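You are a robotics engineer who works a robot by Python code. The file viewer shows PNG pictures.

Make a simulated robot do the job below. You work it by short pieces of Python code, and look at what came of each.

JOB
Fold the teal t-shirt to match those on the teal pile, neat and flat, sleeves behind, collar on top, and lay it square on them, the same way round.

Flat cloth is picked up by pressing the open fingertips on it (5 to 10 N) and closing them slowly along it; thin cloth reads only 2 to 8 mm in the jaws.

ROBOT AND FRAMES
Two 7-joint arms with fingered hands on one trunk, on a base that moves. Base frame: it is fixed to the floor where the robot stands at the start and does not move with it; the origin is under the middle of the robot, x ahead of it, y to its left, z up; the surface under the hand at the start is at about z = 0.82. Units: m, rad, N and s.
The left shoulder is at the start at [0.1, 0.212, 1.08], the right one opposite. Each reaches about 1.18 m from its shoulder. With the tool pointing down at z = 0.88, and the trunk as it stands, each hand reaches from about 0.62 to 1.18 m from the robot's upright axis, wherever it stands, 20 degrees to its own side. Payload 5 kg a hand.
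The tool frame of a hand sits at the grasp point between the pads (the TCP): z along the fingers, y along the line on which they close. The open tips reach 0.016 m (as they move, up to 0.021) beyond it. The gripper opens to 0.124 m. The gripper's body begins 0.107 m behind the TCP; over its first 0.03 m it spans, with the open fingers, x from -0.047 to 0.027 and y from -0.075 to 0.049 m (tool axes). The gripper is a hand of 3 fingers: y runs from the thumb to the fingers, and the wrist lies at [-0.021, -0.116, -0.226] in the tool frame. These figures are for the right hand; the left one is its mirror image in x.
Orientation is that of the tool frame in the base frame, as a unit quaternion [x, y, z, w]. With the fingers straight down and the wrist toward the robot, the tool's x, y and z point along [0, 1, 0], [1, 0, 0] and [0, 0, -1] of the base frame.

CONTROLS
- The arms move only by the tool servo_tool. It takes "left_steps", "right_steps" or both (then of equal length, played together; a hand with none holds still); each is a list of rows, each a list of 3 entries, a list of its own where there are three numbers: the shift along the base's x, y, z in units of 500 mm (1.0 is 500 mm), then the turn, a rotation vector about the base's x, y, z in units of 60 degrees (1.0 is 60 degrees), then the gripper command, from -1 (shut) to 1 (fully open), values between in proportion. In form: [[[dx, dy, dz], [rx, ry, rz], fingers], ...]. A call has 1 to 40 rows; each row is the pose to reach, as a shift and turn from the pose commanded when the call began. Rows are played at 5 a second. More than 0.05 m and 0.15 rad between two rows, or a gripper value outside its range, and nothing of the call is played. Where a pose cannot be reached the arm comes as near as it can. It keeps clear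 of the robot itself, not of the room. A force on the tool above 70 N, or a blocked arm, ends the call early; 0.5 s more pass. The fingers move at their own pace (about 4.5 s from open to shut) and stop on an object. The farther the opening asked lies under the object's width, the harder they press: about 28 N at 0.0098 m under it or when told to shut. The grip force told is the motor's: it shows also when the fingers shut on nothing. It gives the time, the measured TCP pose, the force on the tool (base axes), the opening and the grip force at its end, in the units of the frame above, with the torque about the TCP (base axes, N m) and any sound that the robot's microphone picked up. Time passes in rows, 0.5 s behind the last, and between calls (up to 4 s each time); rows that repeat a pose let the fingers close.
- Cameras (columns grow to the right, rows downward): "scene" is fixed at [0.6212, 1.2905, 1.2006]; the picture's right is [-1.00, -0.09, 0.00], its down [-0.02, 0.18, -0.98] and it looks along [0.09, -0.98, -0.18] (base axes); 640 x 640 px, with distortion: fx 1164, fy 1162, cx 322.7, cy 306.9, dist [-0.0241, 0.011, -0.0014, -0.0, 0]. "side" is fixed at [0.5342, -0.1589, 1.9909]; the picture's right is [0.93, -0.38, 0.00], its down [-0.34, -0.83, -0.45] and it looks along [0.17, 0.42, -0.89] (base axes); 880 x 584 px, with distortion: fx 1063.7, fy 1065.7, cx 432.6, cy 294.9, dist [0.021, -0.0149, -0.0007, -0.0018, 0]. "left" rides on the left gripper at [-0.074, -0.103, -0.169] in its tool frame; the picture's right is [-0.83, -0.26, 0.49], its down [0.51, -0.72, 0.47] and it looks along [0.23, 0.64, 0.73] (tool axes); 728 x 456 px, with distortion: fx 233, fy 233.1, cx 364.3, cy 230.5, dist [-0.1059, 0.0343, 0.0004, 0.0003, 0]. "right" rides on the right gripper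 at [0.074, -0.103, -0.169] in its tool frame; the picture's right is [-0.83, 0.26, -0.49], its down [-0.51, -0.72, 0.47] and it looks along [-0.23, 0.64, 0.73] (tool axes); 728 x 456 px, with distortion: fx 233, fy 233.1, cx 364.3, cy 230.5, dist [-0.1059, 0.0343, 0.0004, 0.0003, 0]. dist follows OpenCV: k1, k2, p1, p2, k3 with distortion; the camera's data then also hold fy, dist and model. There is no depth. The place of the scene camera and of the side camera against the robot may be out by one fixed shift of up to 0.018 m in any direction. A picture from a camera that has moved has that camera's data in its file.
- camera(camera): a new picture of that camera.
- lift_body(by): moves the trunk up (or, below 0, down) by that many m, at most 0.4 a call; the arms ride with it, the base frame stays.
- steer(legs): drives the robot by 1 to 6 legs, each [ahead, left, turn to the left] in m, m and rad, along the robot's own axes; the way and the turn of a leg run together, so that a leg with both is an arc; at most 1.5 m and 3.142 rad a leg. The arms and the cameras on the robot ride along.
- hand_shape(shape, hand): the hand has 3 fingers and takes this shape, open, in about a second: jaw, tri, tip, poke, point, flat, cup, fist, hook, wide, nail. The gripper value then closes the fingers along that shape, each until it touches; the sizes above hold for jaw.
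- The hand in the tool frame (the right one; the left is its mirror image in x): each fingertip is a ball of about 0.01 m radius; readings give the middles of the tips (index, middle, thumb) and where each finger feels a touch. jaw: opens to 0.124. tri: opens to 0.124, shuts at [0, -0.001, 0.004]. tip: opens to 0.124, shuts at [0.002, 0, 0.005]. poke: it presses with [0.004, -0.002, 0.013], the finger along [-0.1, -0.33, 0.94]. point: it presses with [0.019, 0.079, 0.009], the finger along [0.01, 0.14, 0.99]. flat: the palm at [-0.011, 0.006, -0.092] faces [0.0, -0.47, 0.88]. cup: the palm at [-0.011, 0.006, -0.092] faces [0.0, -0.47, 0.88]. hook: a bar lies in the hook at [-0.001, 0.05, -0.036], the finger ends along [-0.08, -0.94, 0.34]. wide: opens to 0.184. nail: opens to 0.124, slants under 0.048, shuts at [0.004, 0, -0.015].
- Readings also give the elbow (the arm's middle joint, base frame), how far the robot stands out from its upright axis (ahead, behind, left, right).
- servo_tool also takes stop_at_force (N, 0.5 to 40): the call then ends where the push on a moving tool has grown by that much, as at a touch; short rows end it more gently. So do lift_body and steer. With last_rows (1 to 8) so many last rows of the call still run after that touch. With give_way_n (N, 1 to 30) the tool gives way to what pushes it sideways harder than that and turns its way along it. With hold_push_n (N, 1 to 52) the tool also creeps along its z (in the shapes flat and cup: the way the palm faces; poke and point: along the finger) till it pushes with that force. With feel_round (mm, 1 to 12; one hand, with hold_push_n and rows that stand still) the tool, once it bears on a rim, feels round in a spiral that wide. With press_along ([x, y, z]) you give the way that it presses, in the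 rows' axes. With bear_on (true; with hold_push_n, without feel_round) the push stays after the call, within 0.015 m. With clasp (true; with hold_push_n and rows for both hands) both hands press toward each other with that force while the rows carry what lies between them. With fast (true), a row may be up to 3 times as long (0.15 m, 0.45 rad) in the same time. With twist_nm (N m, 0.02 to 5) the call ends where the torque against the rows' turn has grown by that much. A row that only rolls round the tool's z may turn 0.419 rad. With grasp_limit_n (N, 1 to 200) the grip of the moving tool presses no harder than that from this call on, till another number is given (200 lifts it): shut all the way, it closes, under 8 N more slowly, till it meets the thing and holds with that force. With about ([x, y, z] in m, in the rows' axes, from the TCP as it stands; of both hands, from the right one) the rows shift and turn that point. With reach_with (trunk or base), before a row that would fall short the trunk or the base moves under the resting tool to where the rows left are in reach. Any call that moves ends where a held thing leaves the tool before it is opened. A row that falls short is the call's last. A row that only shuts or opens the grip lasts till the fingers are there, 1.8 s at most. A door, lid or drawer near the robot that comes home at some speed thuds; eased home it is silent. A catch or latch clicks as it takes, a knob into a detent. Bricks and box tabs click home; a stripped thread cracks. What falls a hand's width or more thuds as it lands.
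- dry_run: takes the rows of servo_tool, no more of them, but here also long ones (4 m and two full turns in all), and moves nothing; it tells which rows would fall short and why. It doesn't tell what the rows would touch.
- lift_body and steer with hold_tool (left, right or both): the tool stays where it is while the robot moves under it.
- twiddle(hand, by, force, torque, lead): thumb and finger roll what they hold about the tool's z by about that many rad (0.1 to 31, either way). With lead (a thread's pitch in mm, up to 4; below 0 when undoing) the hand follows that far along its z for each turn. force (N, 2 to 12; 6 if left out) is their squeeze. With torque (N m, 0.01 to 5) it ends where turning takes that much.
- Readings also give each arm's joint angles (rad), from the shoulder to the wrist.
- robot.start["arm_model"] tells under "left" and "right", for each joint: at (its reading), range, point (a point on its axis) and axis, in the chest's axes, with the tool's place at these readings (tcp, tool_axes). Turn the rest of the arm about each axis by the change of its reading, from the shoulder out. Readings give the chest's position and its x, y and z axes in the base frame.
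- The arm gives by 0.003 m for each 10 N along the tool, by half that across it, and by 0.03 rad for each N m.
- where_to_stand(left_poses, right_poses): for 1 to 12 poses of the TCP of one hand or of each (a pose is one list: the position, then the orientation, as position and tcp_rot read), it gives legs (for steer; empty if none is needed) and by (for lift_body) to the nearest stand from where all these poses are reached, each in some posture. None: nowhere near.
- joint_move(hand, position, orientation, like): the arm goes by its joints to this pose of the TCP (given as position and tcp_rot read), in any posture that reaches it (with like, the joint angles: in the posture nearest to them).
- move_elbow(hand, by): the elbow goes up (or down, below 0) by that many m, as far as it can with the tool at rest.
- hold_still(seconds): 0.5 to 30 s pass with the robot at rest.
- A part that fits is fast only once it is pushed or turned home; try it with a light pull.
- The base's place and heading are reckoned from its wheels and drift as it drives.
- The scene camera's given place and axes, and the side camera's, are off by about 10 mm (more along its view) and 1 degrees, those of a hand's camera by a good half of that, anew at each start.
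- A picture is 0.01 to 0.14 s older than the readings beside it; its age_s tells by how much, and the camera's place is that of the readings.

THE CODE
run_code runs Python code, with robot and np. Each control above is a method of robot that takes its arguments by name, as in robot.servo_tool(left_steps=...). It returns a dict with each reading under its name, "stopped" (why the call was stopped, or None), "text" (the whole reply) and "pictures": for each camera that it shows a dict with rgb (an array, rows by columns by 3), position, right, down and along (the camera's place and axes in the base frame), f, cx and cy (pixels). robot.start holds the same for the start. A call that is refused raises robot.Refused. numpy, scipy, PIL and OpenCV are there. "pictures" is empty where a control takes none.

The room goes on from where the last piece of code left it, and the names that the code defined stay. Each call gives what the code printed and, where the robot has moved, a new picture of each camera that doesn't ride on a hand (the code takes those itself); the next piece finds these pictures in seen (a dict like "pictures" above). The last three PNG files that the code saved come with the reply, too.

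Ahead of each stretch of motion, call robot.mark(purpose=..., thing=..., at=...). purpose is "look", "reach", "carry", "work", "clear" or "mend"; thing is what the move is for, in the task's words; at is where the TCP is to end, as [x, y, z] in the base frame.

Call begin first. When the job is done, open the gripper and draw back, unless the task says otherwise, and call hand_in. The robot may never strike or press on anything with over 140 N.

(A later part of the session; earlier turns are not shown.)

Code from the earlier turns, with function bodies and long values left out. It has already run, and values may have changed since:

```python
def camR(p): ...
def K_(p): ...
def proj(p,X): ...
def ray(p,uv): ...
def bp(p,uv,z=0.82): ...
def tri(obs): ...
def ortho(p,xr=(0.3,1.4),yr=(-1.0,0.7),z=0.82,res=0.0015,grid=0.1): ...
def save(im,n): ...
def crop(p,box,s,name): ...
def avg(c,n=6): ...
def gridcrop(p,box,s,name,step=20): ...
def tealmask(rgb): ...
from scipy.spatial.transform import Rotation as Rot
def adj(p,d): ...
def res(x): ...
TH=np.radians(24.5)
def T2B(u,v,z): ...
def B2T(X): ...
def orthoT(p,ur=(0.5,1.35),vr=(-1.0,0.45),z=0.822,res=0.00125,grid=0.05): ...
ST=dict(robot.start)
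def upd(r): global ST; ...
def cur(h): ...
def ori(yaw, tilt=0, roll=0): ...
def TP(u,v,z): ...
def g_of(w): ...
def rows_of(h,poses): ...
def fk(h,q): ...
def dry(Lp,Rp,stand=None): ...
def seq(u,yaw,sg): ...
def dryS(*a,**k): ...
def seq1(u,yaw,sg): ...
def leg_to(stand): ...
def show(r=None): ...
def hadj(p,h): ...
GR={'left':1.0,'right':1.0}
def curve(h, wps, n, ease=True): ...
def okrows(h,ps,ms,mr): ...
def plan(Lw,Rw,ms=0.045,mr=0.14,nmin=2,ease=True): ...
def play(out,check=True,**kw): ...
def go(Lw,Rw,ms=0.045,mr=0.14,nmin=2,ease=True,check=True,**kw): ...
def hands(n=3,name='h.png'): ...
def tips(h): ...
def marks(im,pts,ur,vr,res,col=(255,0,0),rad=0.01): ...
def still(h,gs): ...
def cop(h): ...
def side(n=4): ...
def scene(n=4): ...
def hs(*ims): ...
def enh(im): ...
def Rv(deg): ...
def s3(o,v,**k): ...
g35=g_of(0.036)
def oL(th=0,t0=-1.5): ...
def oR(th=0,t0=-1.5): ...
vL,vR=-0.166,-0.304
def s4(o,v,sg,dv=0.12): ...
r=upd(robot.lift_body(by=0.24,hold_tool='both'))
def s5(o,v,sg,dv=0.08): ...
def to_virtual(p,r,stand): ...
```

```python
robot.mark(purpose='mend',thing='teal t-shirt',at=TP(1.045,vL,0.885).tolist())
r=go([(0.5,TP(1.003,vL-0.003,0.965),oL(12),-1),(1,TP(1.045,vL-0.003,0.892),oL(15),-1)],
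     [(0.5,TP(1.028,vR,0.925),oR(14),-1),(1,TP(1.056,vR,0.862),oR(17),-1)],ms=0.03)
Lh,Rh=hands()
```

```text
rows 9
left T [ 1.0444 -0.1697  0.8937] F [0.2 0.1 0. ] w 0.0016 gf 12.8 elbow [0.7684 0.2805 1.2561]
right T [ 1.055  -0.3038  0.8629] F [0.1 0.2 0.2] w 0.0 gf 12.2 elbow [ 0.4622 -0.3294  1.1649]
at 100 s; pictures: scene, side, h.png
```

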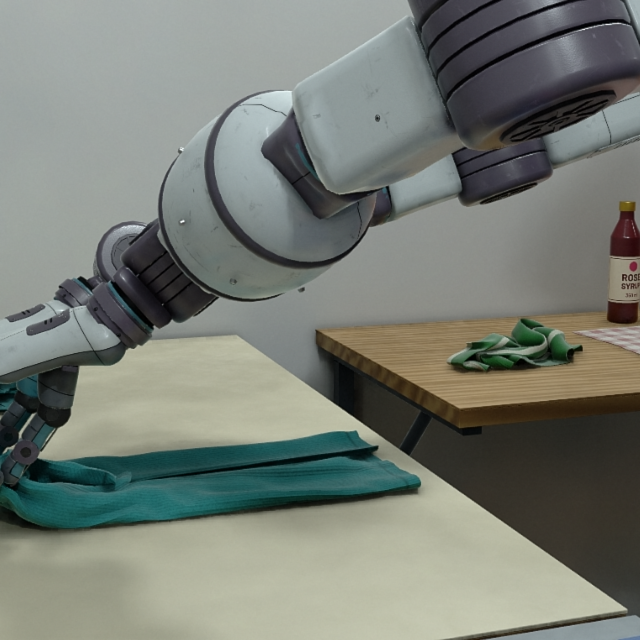

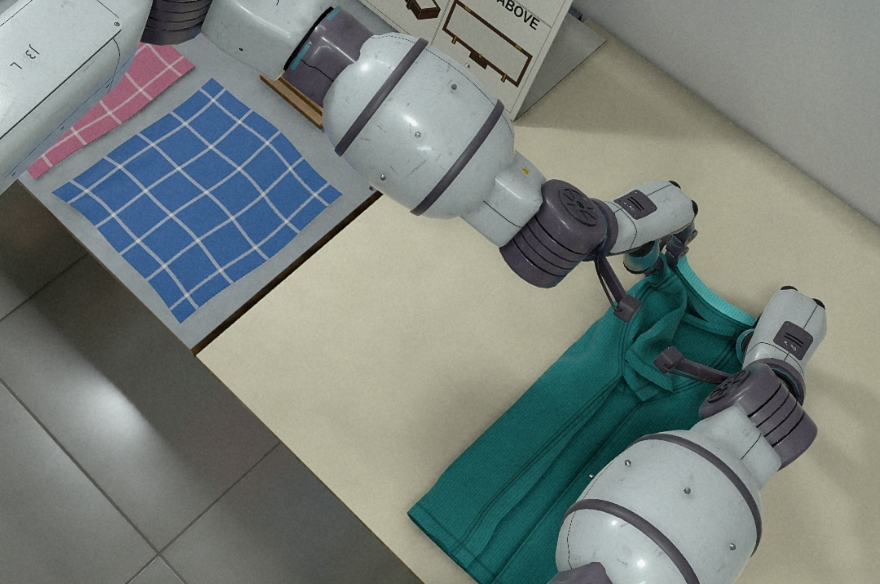

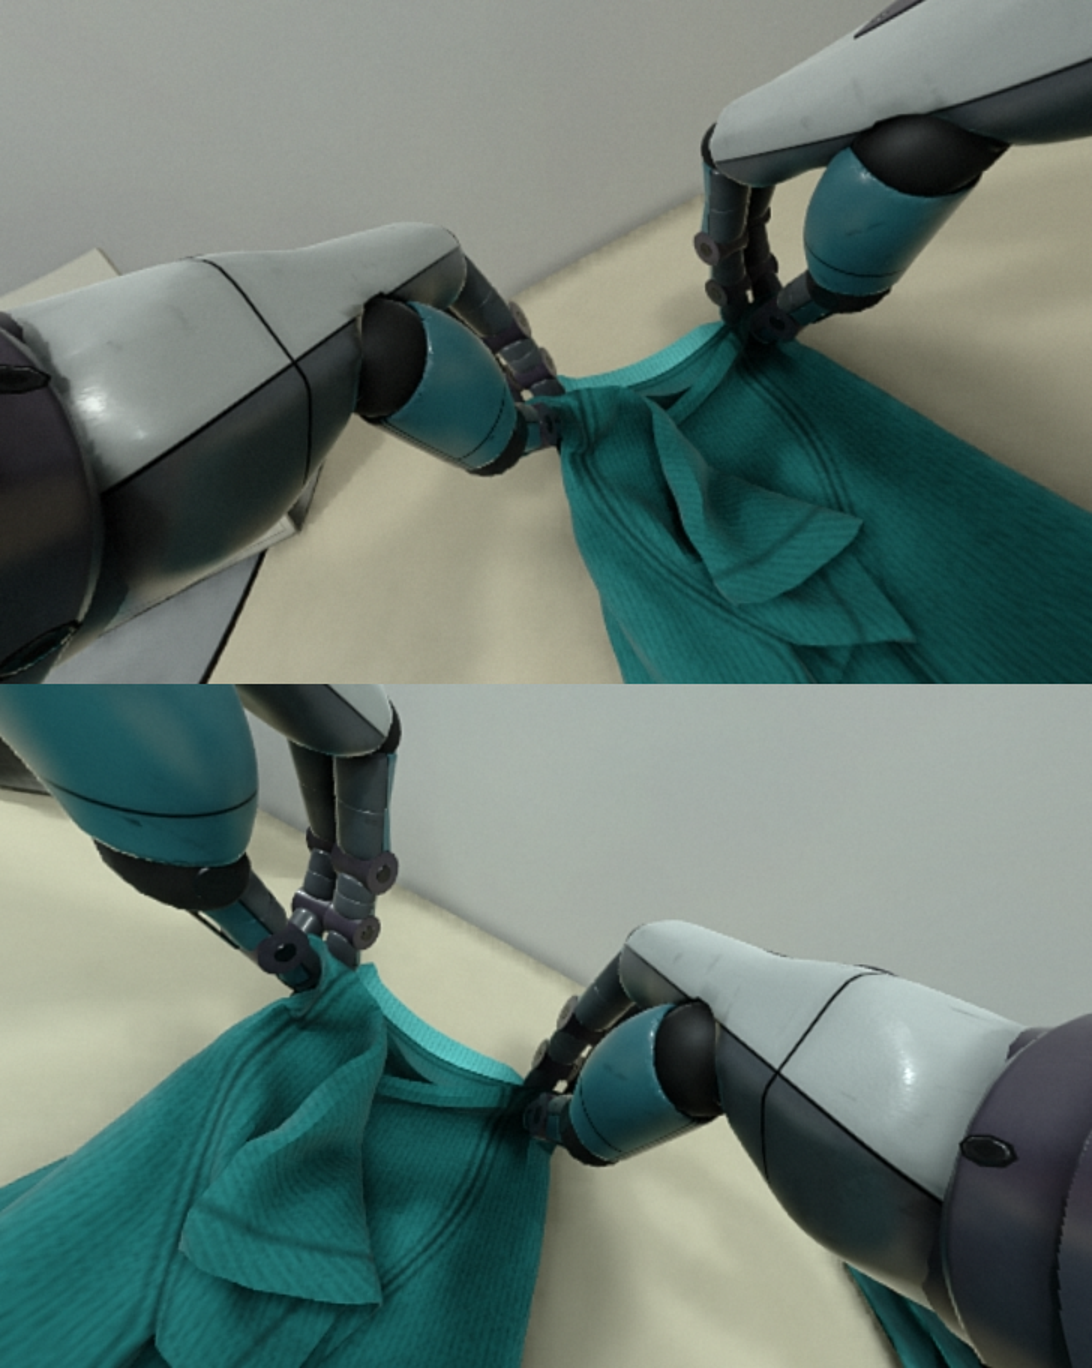

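```python
robot.mark(purpose='mend',thing='teal t-shirt',at=TP(1.055,vL,0.85).tolist())
r=go([(1,TP(1.056,vL,0.851),oL(13),-1)],[(1,TP(1.058,vR,0.847),oR(16),-1)],ms=0.02)
g3=g_of(0.03)
r=upd(robot.servo_tool(left_steps=still('left',[g3]),right_steps=still('right',[g3]))); GR['left']=GR['right']=g3; show(r)
r=go([(0.5,TP(1.056,vL+0.003,0.885),oL(10),g3),(1,TP(1.045,vL+0.015,0.915),oL(5),g35)],[(0.45,TP(1.048,vR,0.885),oR(16),g3),(1,TP(0.965,vR+0.015,0.91),oR(8),g_of(0.012))],ms=0.03)
Lh,Rh=hands(); sd=side()
ur,vr=(0.82,1.15),(-0.37,-0.09)
save(hs(orthoT(Lh,ur,vr,0.84,0.0006),orthoT(Rh,ur,vr,0.84,0.0006),orthoT(sd,ur,vr,0.84,0.0006)),'a.png')
```

```text
rows 3
left T [ 1.0572 -0.1652  0.851 ] F [0.1 0.  0.5] w 0.0014 gf 12.7 elbow [0.7685 0.2685 1.24  ]
right T [ 1.0566 -0.3028  0.8472] F [ 0.6 -0.2  0.7] w 0.0 gf 12.8 elbow [ 0.4846 -0.2582  1.1729]
left T [ 1.0568 -0.1655  0.851 ] F [0.9 0.3 2.1] w 0.031 gf 0.1 elbow [0.7689 0.2671 1.24  ]
right T [ 1.0566 -0.3032  0.8482] F [ 1.2 -0.3  2.6] w 0.0317 gf 0.1 elbow [ 0.4846 -0.258   1.1742]
rows 9
left T [ 1.045  -0.1509  0.9142] F [ 0.8 -0.   0.2] w 0.0353 gf 0.1 elbow [0.7671 0.2945 1.2789]
right T [ 0.9667 -0.2903  0.9087] F [ 0.3 -0.1  0.4] w 0.0148 gf 0.0 elbow [ 0.4134 -0.451   1.226 ]
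at 106 s; pictures: scene, side, h.png, a.png
```

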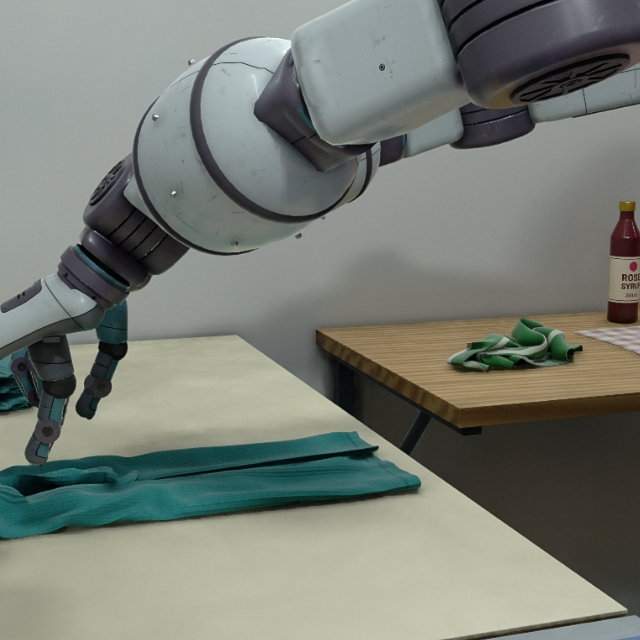

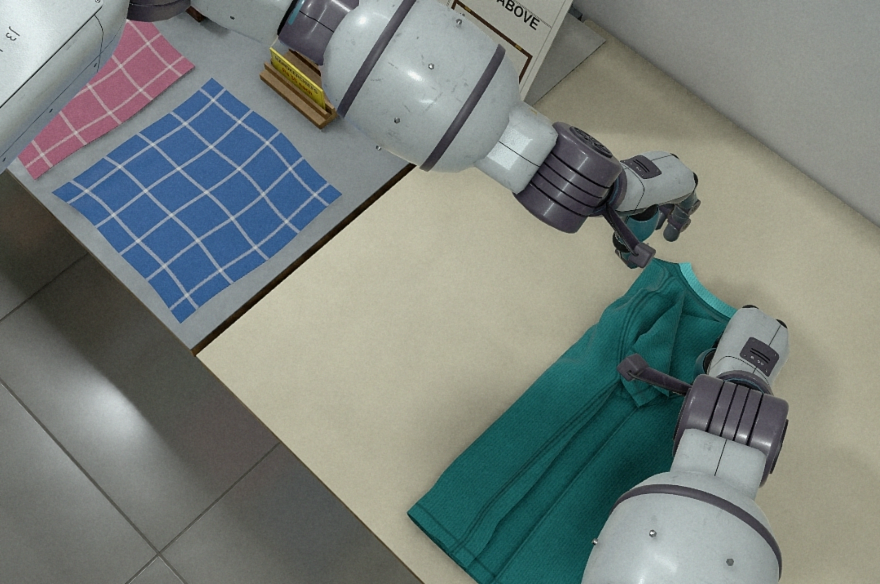

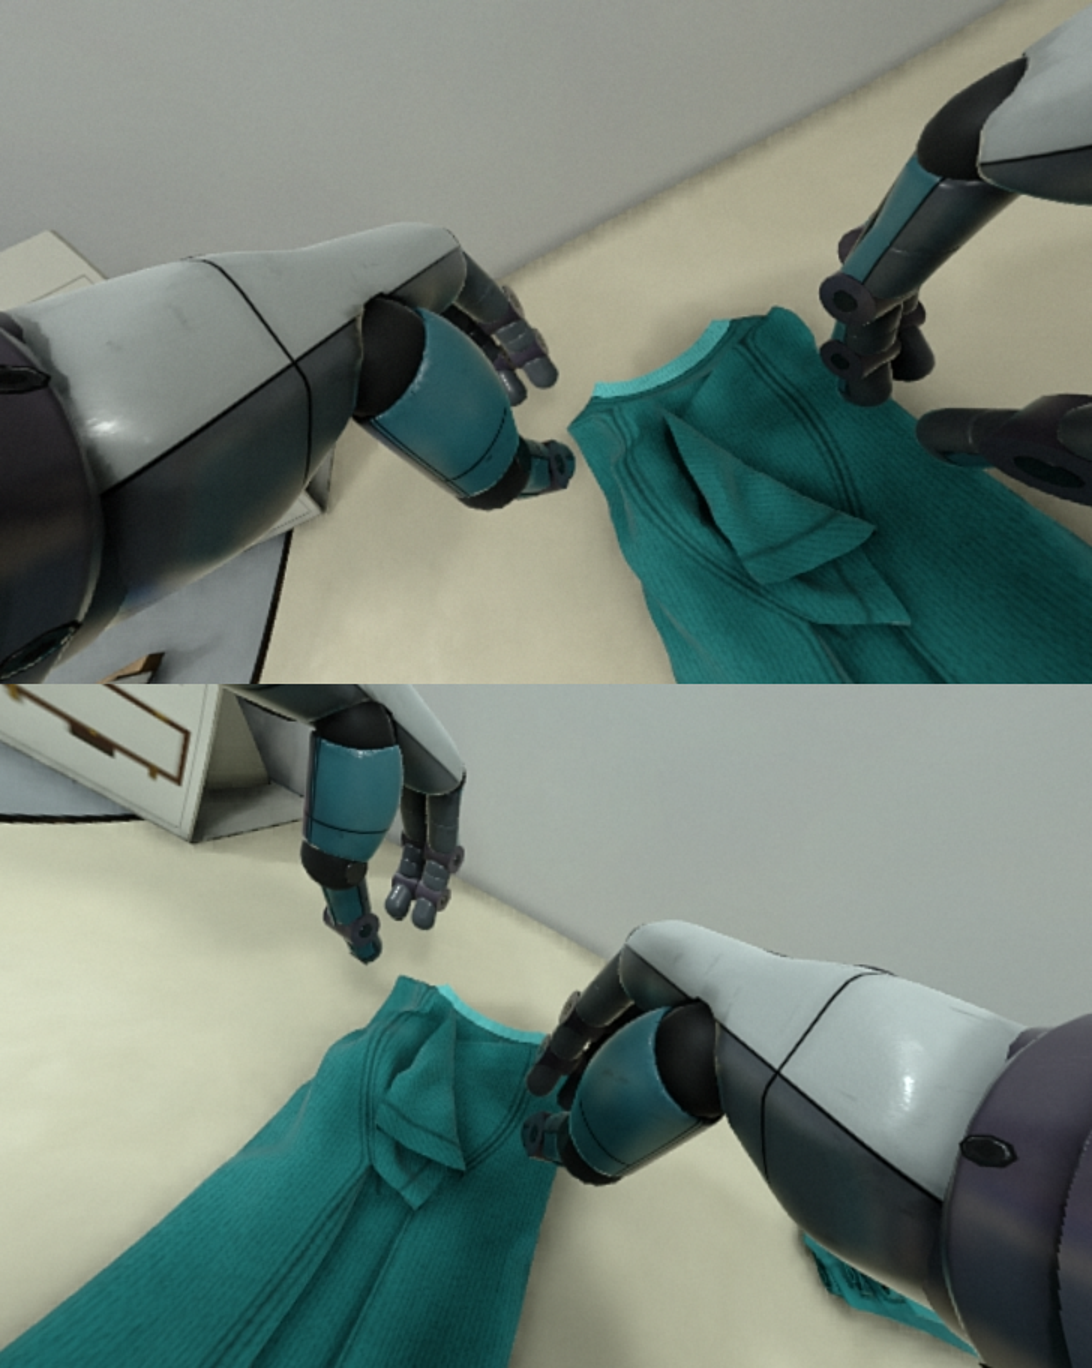

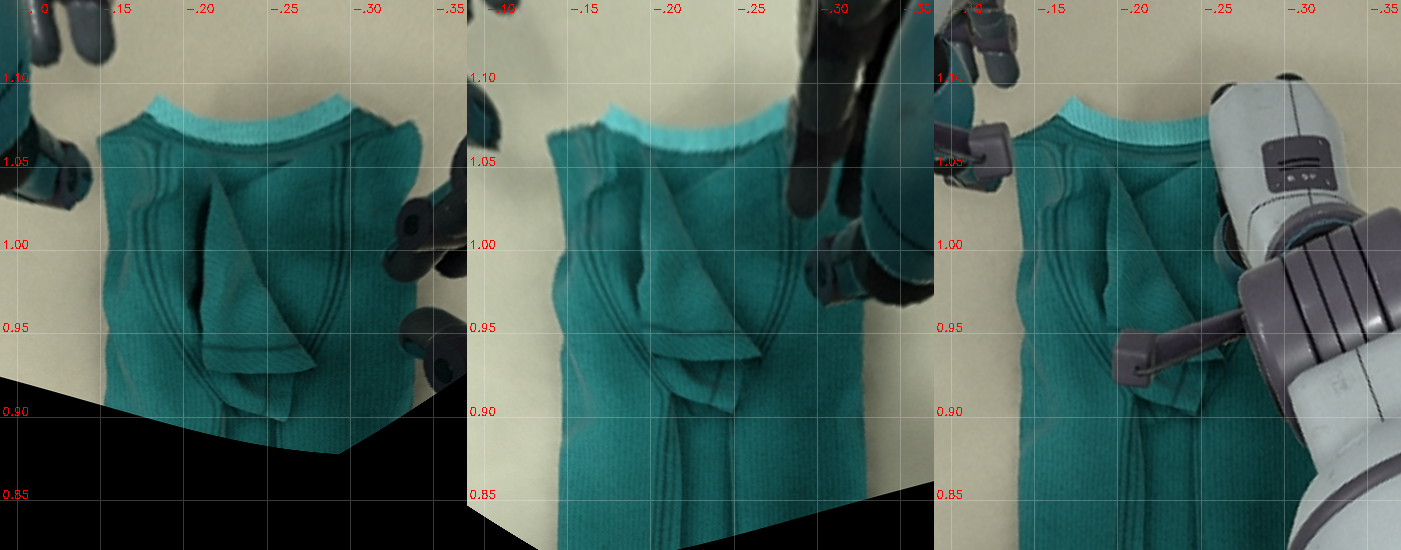

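```python
robot.mark(purpose='mend',thing='teal t-shirt',at=TP(0.997,-0.288,0.848).tolist())
g0=g_of(0.008)
r=go([(1,TP(1.05,-0.125,0.915),oL(3),g35)],[(0.55,TP(0.956,-0.24,0.885),ori(5,3,4),g0),(1,TP(0.955,-0.232,0.8505),ori(5,2,3),g0)],ms=0.025)
Lh,Rh=hands()
```

```text
rows 6
left T [ 1.0498 -0.125   0.9156] F [ 0.1  0.  -0.1] w 0.0353 gf 0.0 elbow [0.7607 0.314  1.2819]
right T [ 0.955  -0.2316  0.8505] F [0.2 0.  0.7] w 0.009 gf 0.0 elbow [ 0.4237 -0.4085  1.1681]
at 107 s; pictures: scene, side, h.png
```

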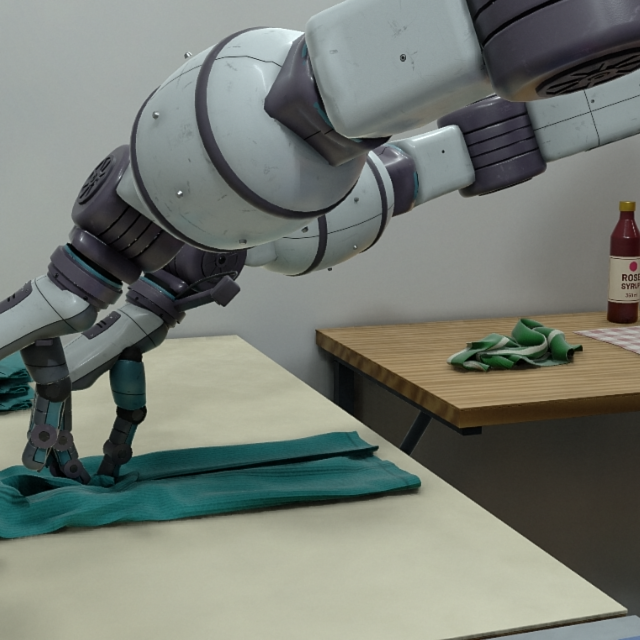

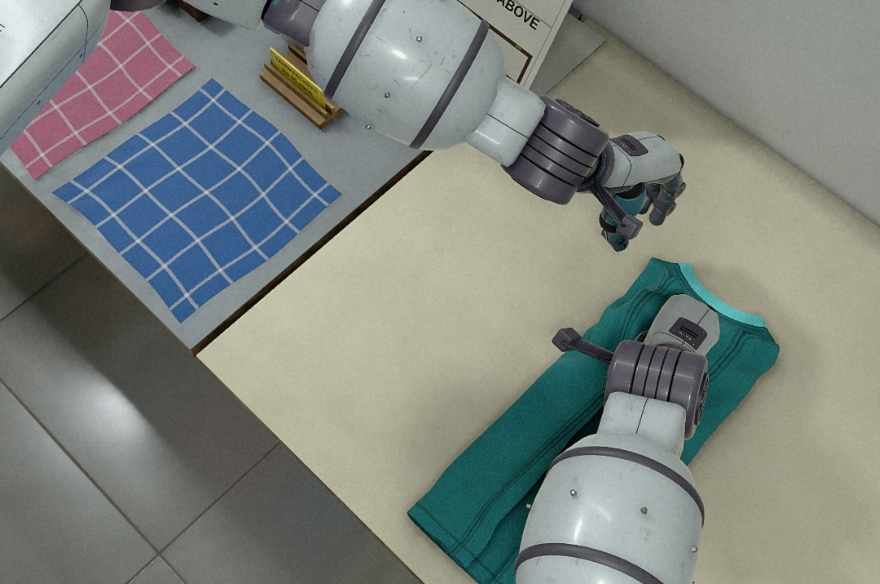

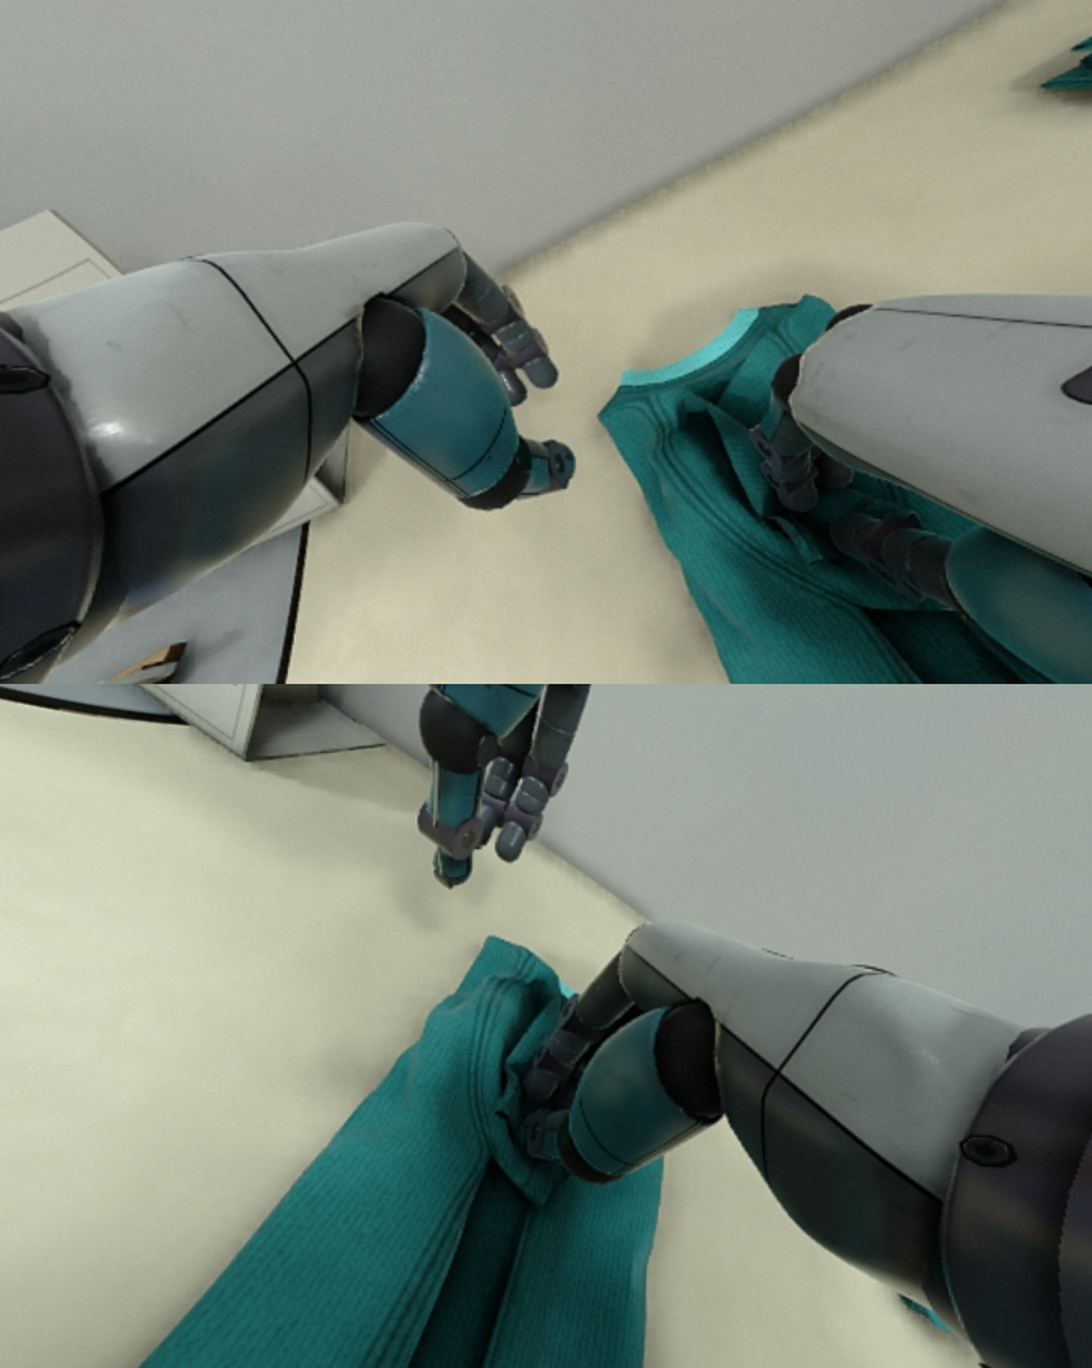

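```python
r=go([(1,TP(1.05,-0.125,0.915),oL(3),g35)],[(0.15,TP(0.959,-0.240,0.8485),ori(5,2,3),g0),(0.55,TP(0.974,-0.265,0.847),ori(5,3,3),g0),(1,TP(0.997,-0.288,0.8465),ori(5,4,3),g0)],ms=0.012)
Lh,Rh=hands()
```

```text
rows 8
left T [ 1.0494 -0.1253  0.9143] F [ 0.3  0.1 -0.1] w 0.0353 gf 0.2 elbow [0.7607 0.314  1.2819]
right T [ 0.997  -0.2879  0.8471] F [-0.2  0.6  2.4] w 0.0067 gf 0.1 elbow [ 0.4405 -0.3743  1.163 ]
at 110 s; pictures: scene, side, h.png
```

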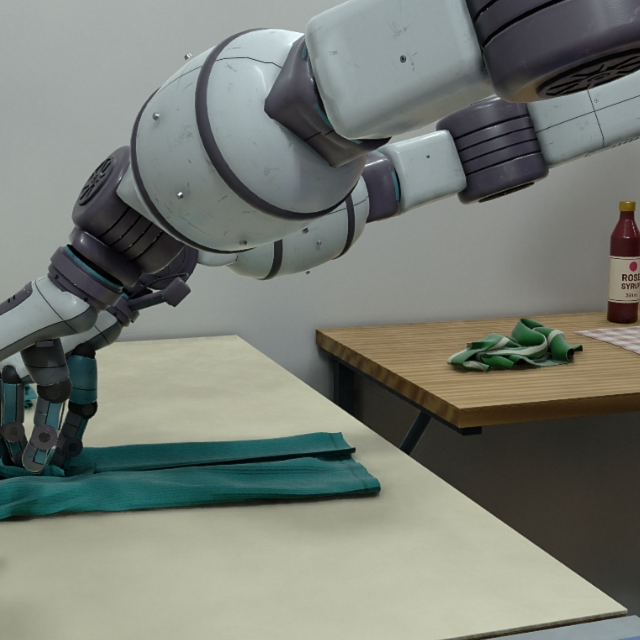

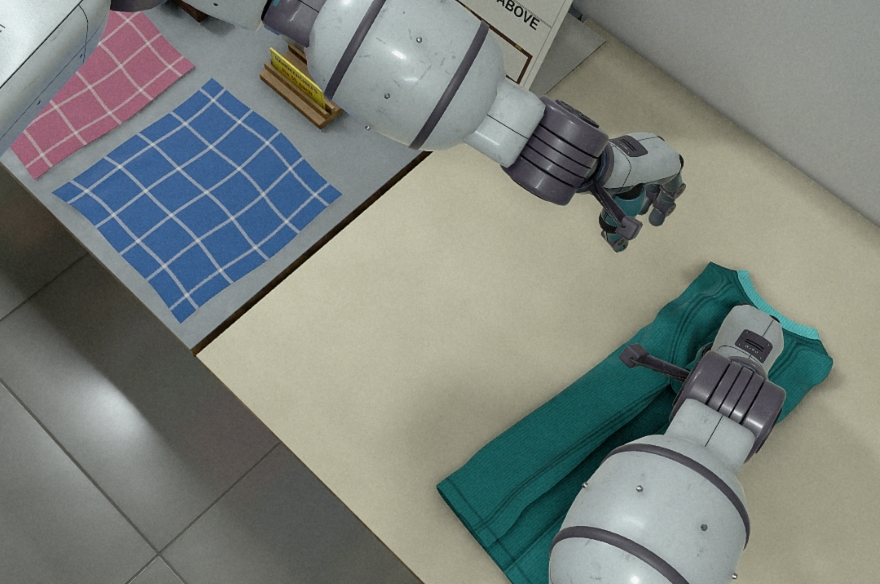

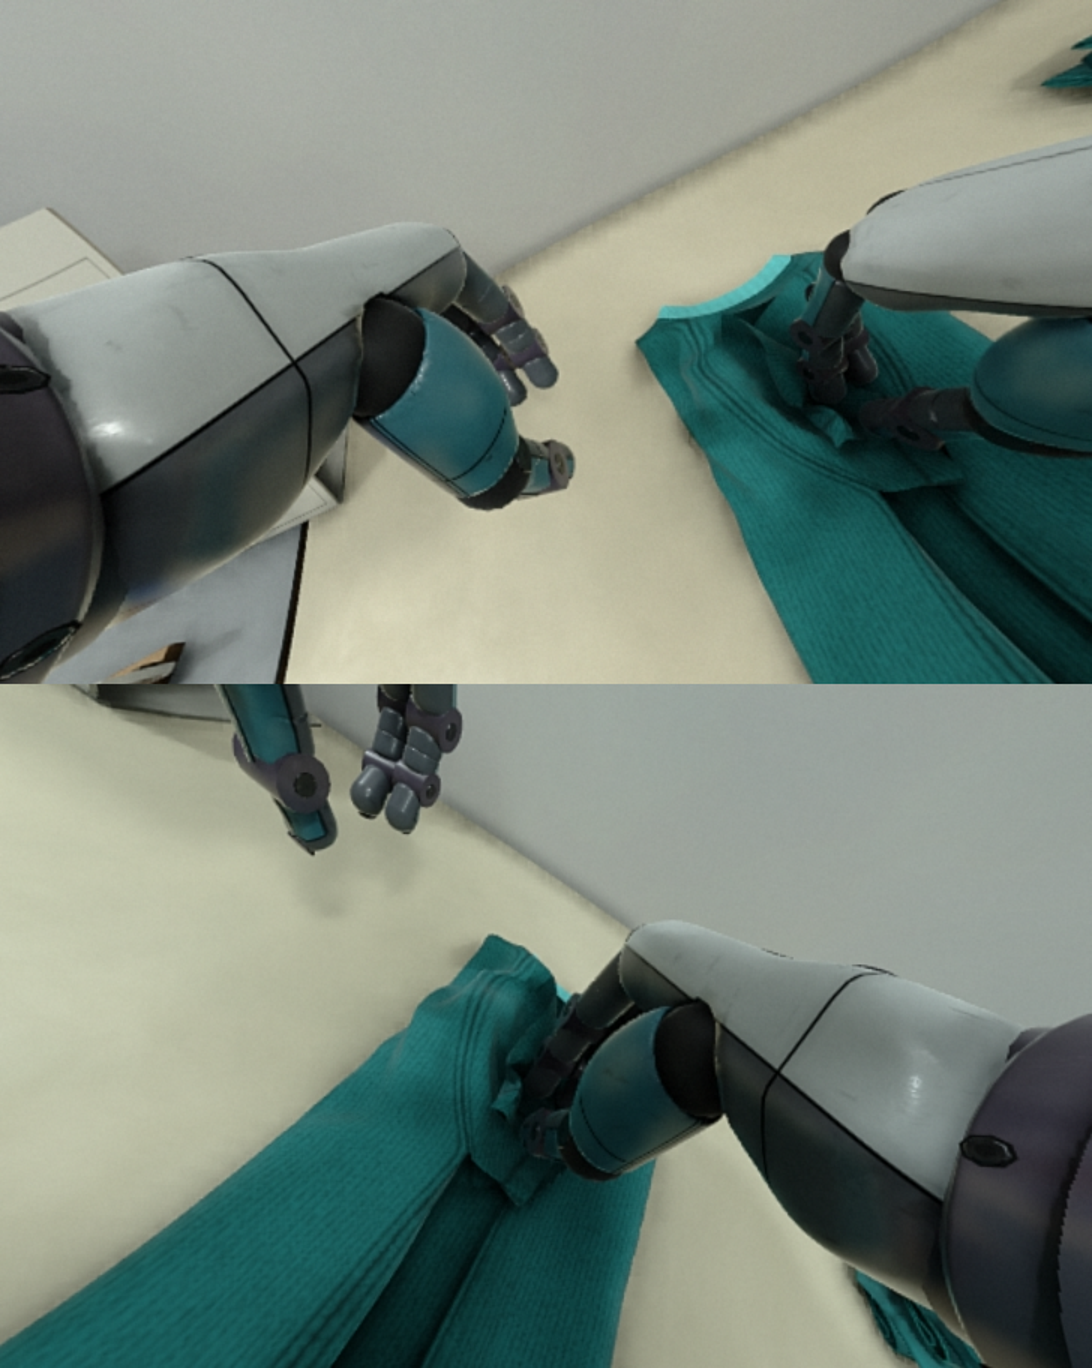

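```python
sd=side()
ur,vr=(0.62,1.18),(-0.42,-0.10)
save(hs(marks(orthoT(Lh,ur,vr,0.835,0.0007),tips('right'),ur,vr,0.0007),marks(orthoT(Rh,ur,vr,0.835,0.0007),tips('right'),ur,vr,0.0007),marks(orthoT(sd,ur,vr,0.835,0.0007),tips('right'),ur,vr,0.0007)),'a.png')
pR,rR=cur('right')
for o in (ori(-70,25),ori(-90,30),ori(-60,30)):
    print(dryS([(TP(0.96,-0.15,0.90),o,-1),(TP(0.94,-0.218,0.875),o,-1),(TP(0.94,-0.218,0.845),o,-1),(TP(0.90,-0.16,0.845),o,-1)],None))
```

```text
every row is in reach
every row is in reach
every row is in reach
at 110 s; pictures: scene, side, a.png
```

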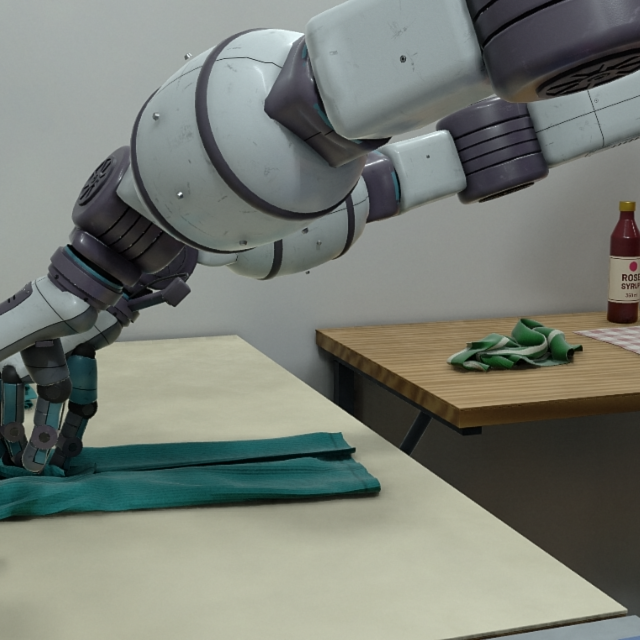

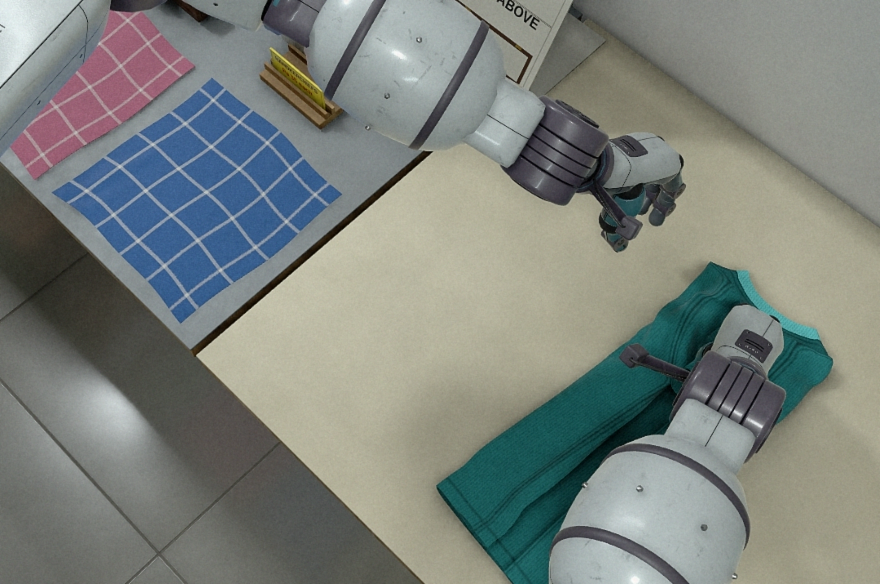

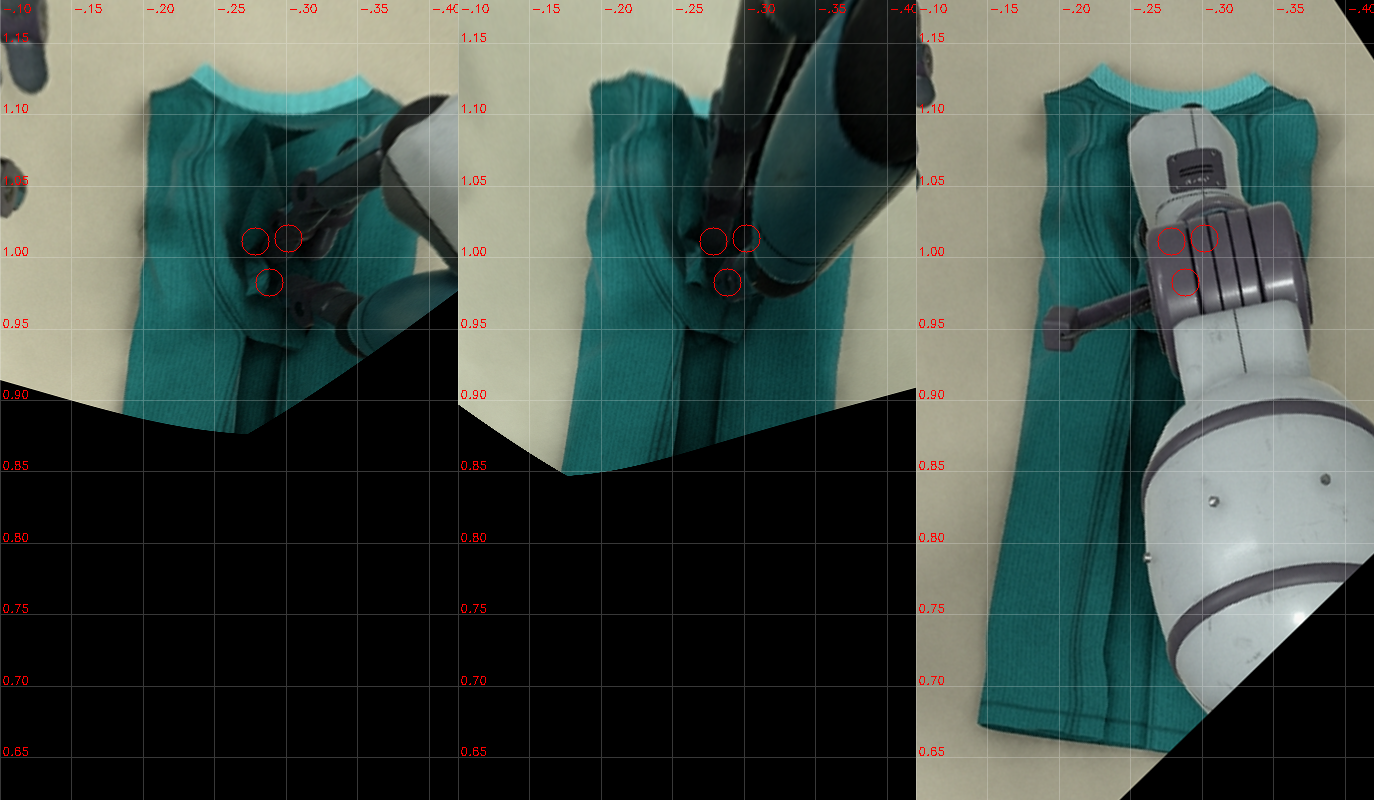

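```python
robot.mark(purpose='mend',thing='teal t-shirt',at=TP(0.906,-0.172,0.845).tolist())
gc=g_of(0.006); oA=ori(-60,28)
r=go([(0.65,TP(0.96,-0.205,0.885),oA,gc),(1,TP(0.948,-0.226,0.851),oA,gc)],None,ms=0.03)
r=upd(robot.servo_tool(left_steps=still('left',[gc]*6),hold_push_n=8)); show(r)
n=10; fs=np.linspace(0,1,n+1)[1:]
r=upd(robot.servo_tool(left_steps=[[(TP(-0.042*f,0.056*f,0)/0.5).tolist(),[0,0,0],gc] for f in fs],right_steps=[[[0,0,(0.0005-0.003*f)/0.5],[0,0,0],GR['right']] for f in fs])); show(r)
Lh,Rh=hands()
```

```text
rows 14
left T [ 0.9483 -0.2257  0.8517] F [0.4 0.4 1.2] w 0.0059 gf 0.0 elbow [0.7356 0.3385 1.1979]
right T [ 0.9971 -0.2881  0.8467] F [0.2 0.2 1.4] w 0.0052 gf 0.5 elbow [ 0.4401 -0.3752  1.1619]
left T [ 0.9489 -0.2275  0.8511] F [-0.2  1.6  7.6] w 0.0052 gf 0.1 elbow [0.7367 0.3358 1.196 ]
right T [ 0.9965 -0.288   0.8472] F [ 0.3 -0.   1. ] w 0.0049 gf 0.0 elbow [ 0.4401 -0.3752  1.1619]
left T [ 0.9077 -0.1729  0.8498] F [ 1.8 -2.   5.5] w 0.0065 gf 0.1 elbow [0.708  0.394  1.1991]
right T [ 0.9963 -0.2879  0.845 ] F [-0.3  1.5  2.3] w 0.0047 gf 0.8 elbow [ 0.4404 -0.3742  1.161 ]
at 117 s; pictures: scene, side, h.png
```

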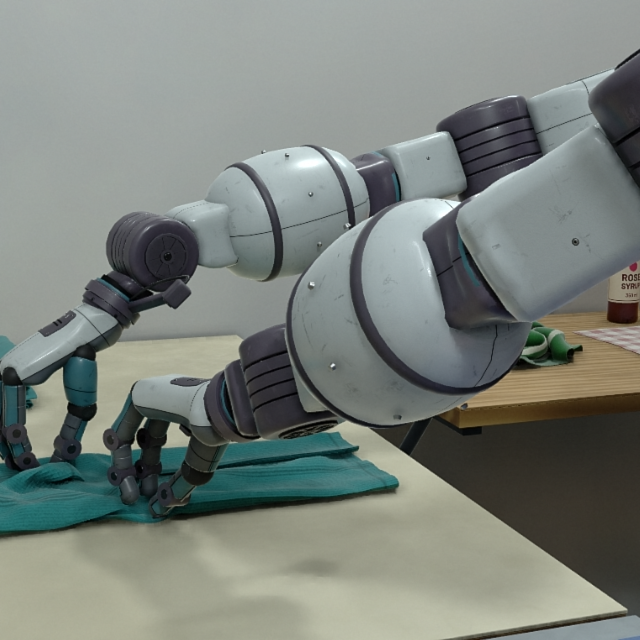

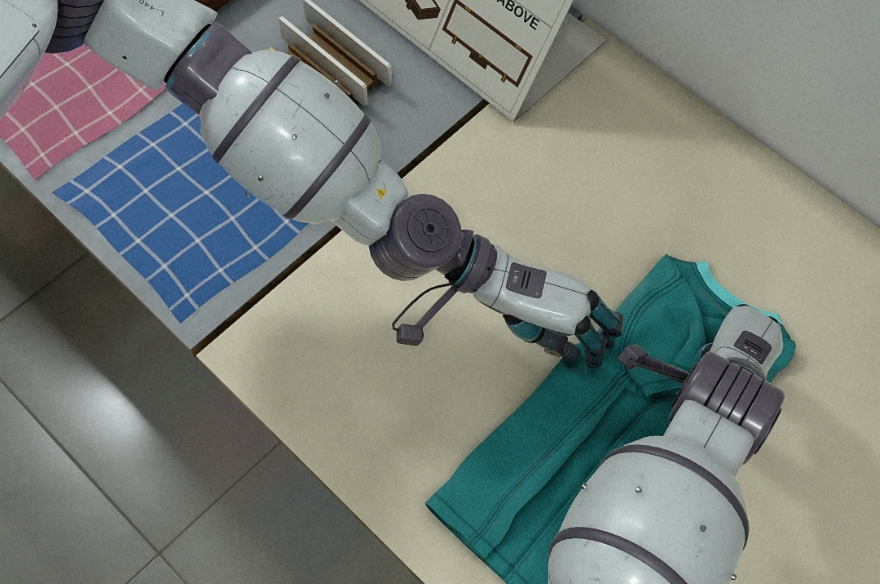

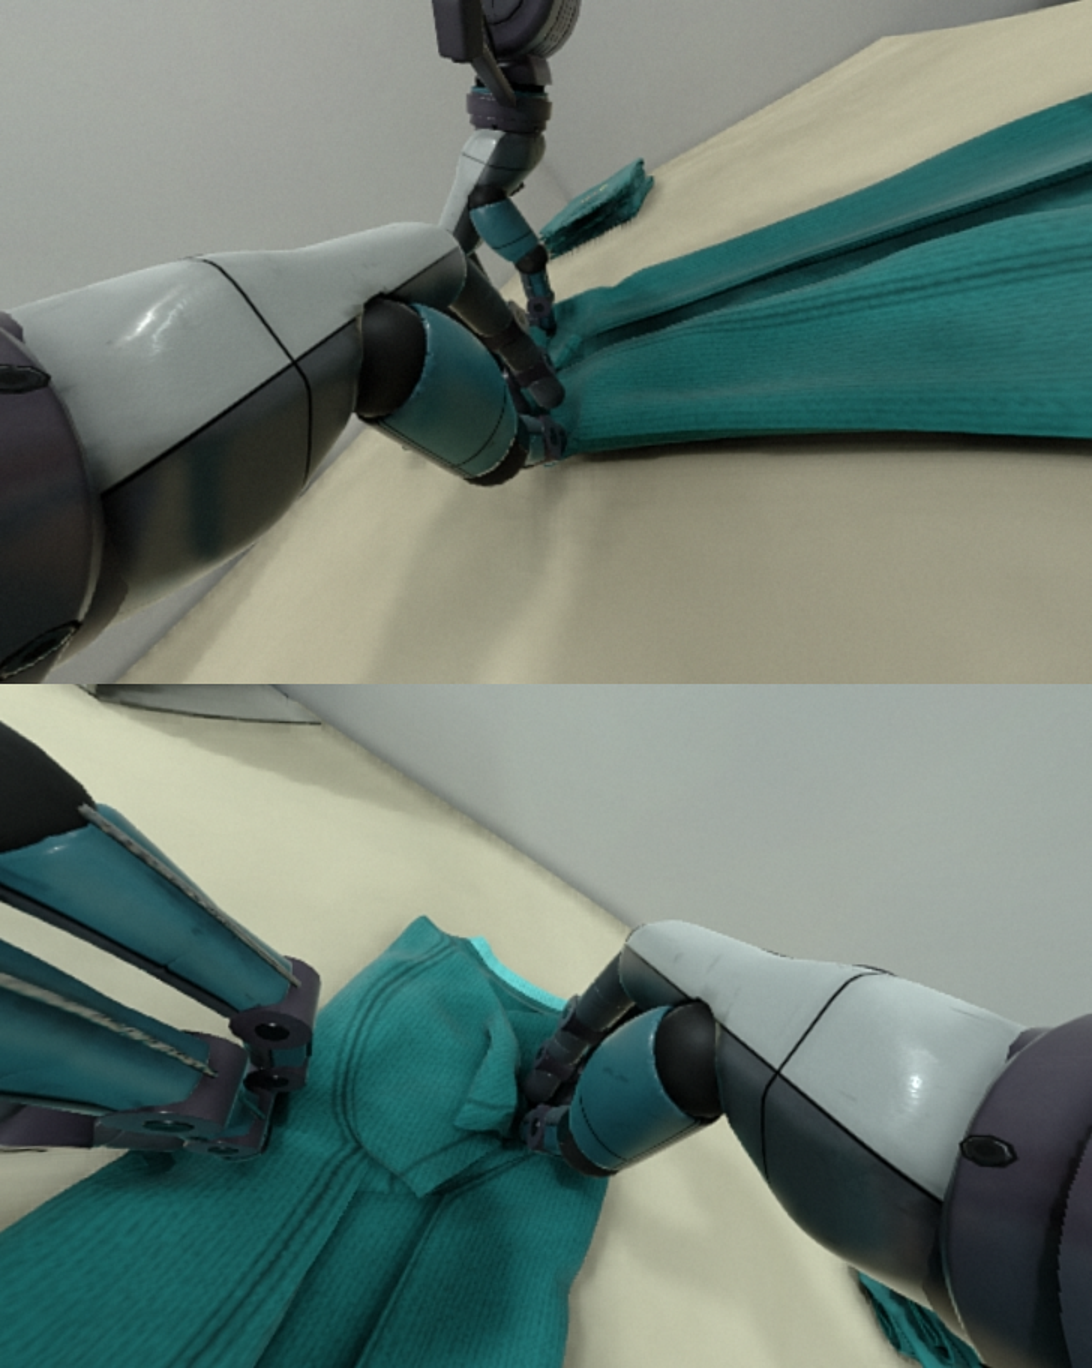

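```python
r=go([(0.3,TP(0.908,-0.168,0.885),oA,gc),(1,TP(0.97,-0.12,0.93),ori(-30,14,-6),g35)],[(0.35,TP(0.997,-0.29,0.885),ori(5,6,4),g0),(1,TP(1.0,-0.35,0.93),oR(10),g35)],ms=0.03)
Lh,Rh=hands(); sd=side()
ur,vr=(0.60,1.18),(-0.40,-0.08)
save(hs(orthoT(Lh,ur,vr,0.835,0.0007),orthoT(Rh,ur,vr,0.835,0.0007),orthoT(sd,ur,vr,0.835,0.0007)),'a.png')
```

```text
rows 7
left T [ 0.9698 -0.1187  0.9272] F [-0.   0.1 -0.5] w 0.0347 gf 0.1 elbow [0.7214 0.3965 1.2701]
right T [ 1.001  -0.3498  0.9292] F [ 0.3 -0.   0.4] w 0.0353 gf 0.1 elbow [ 0.4169 -0.4307  1.1889]
at 119 s; pictures: scene, side, h.png, a.png
```

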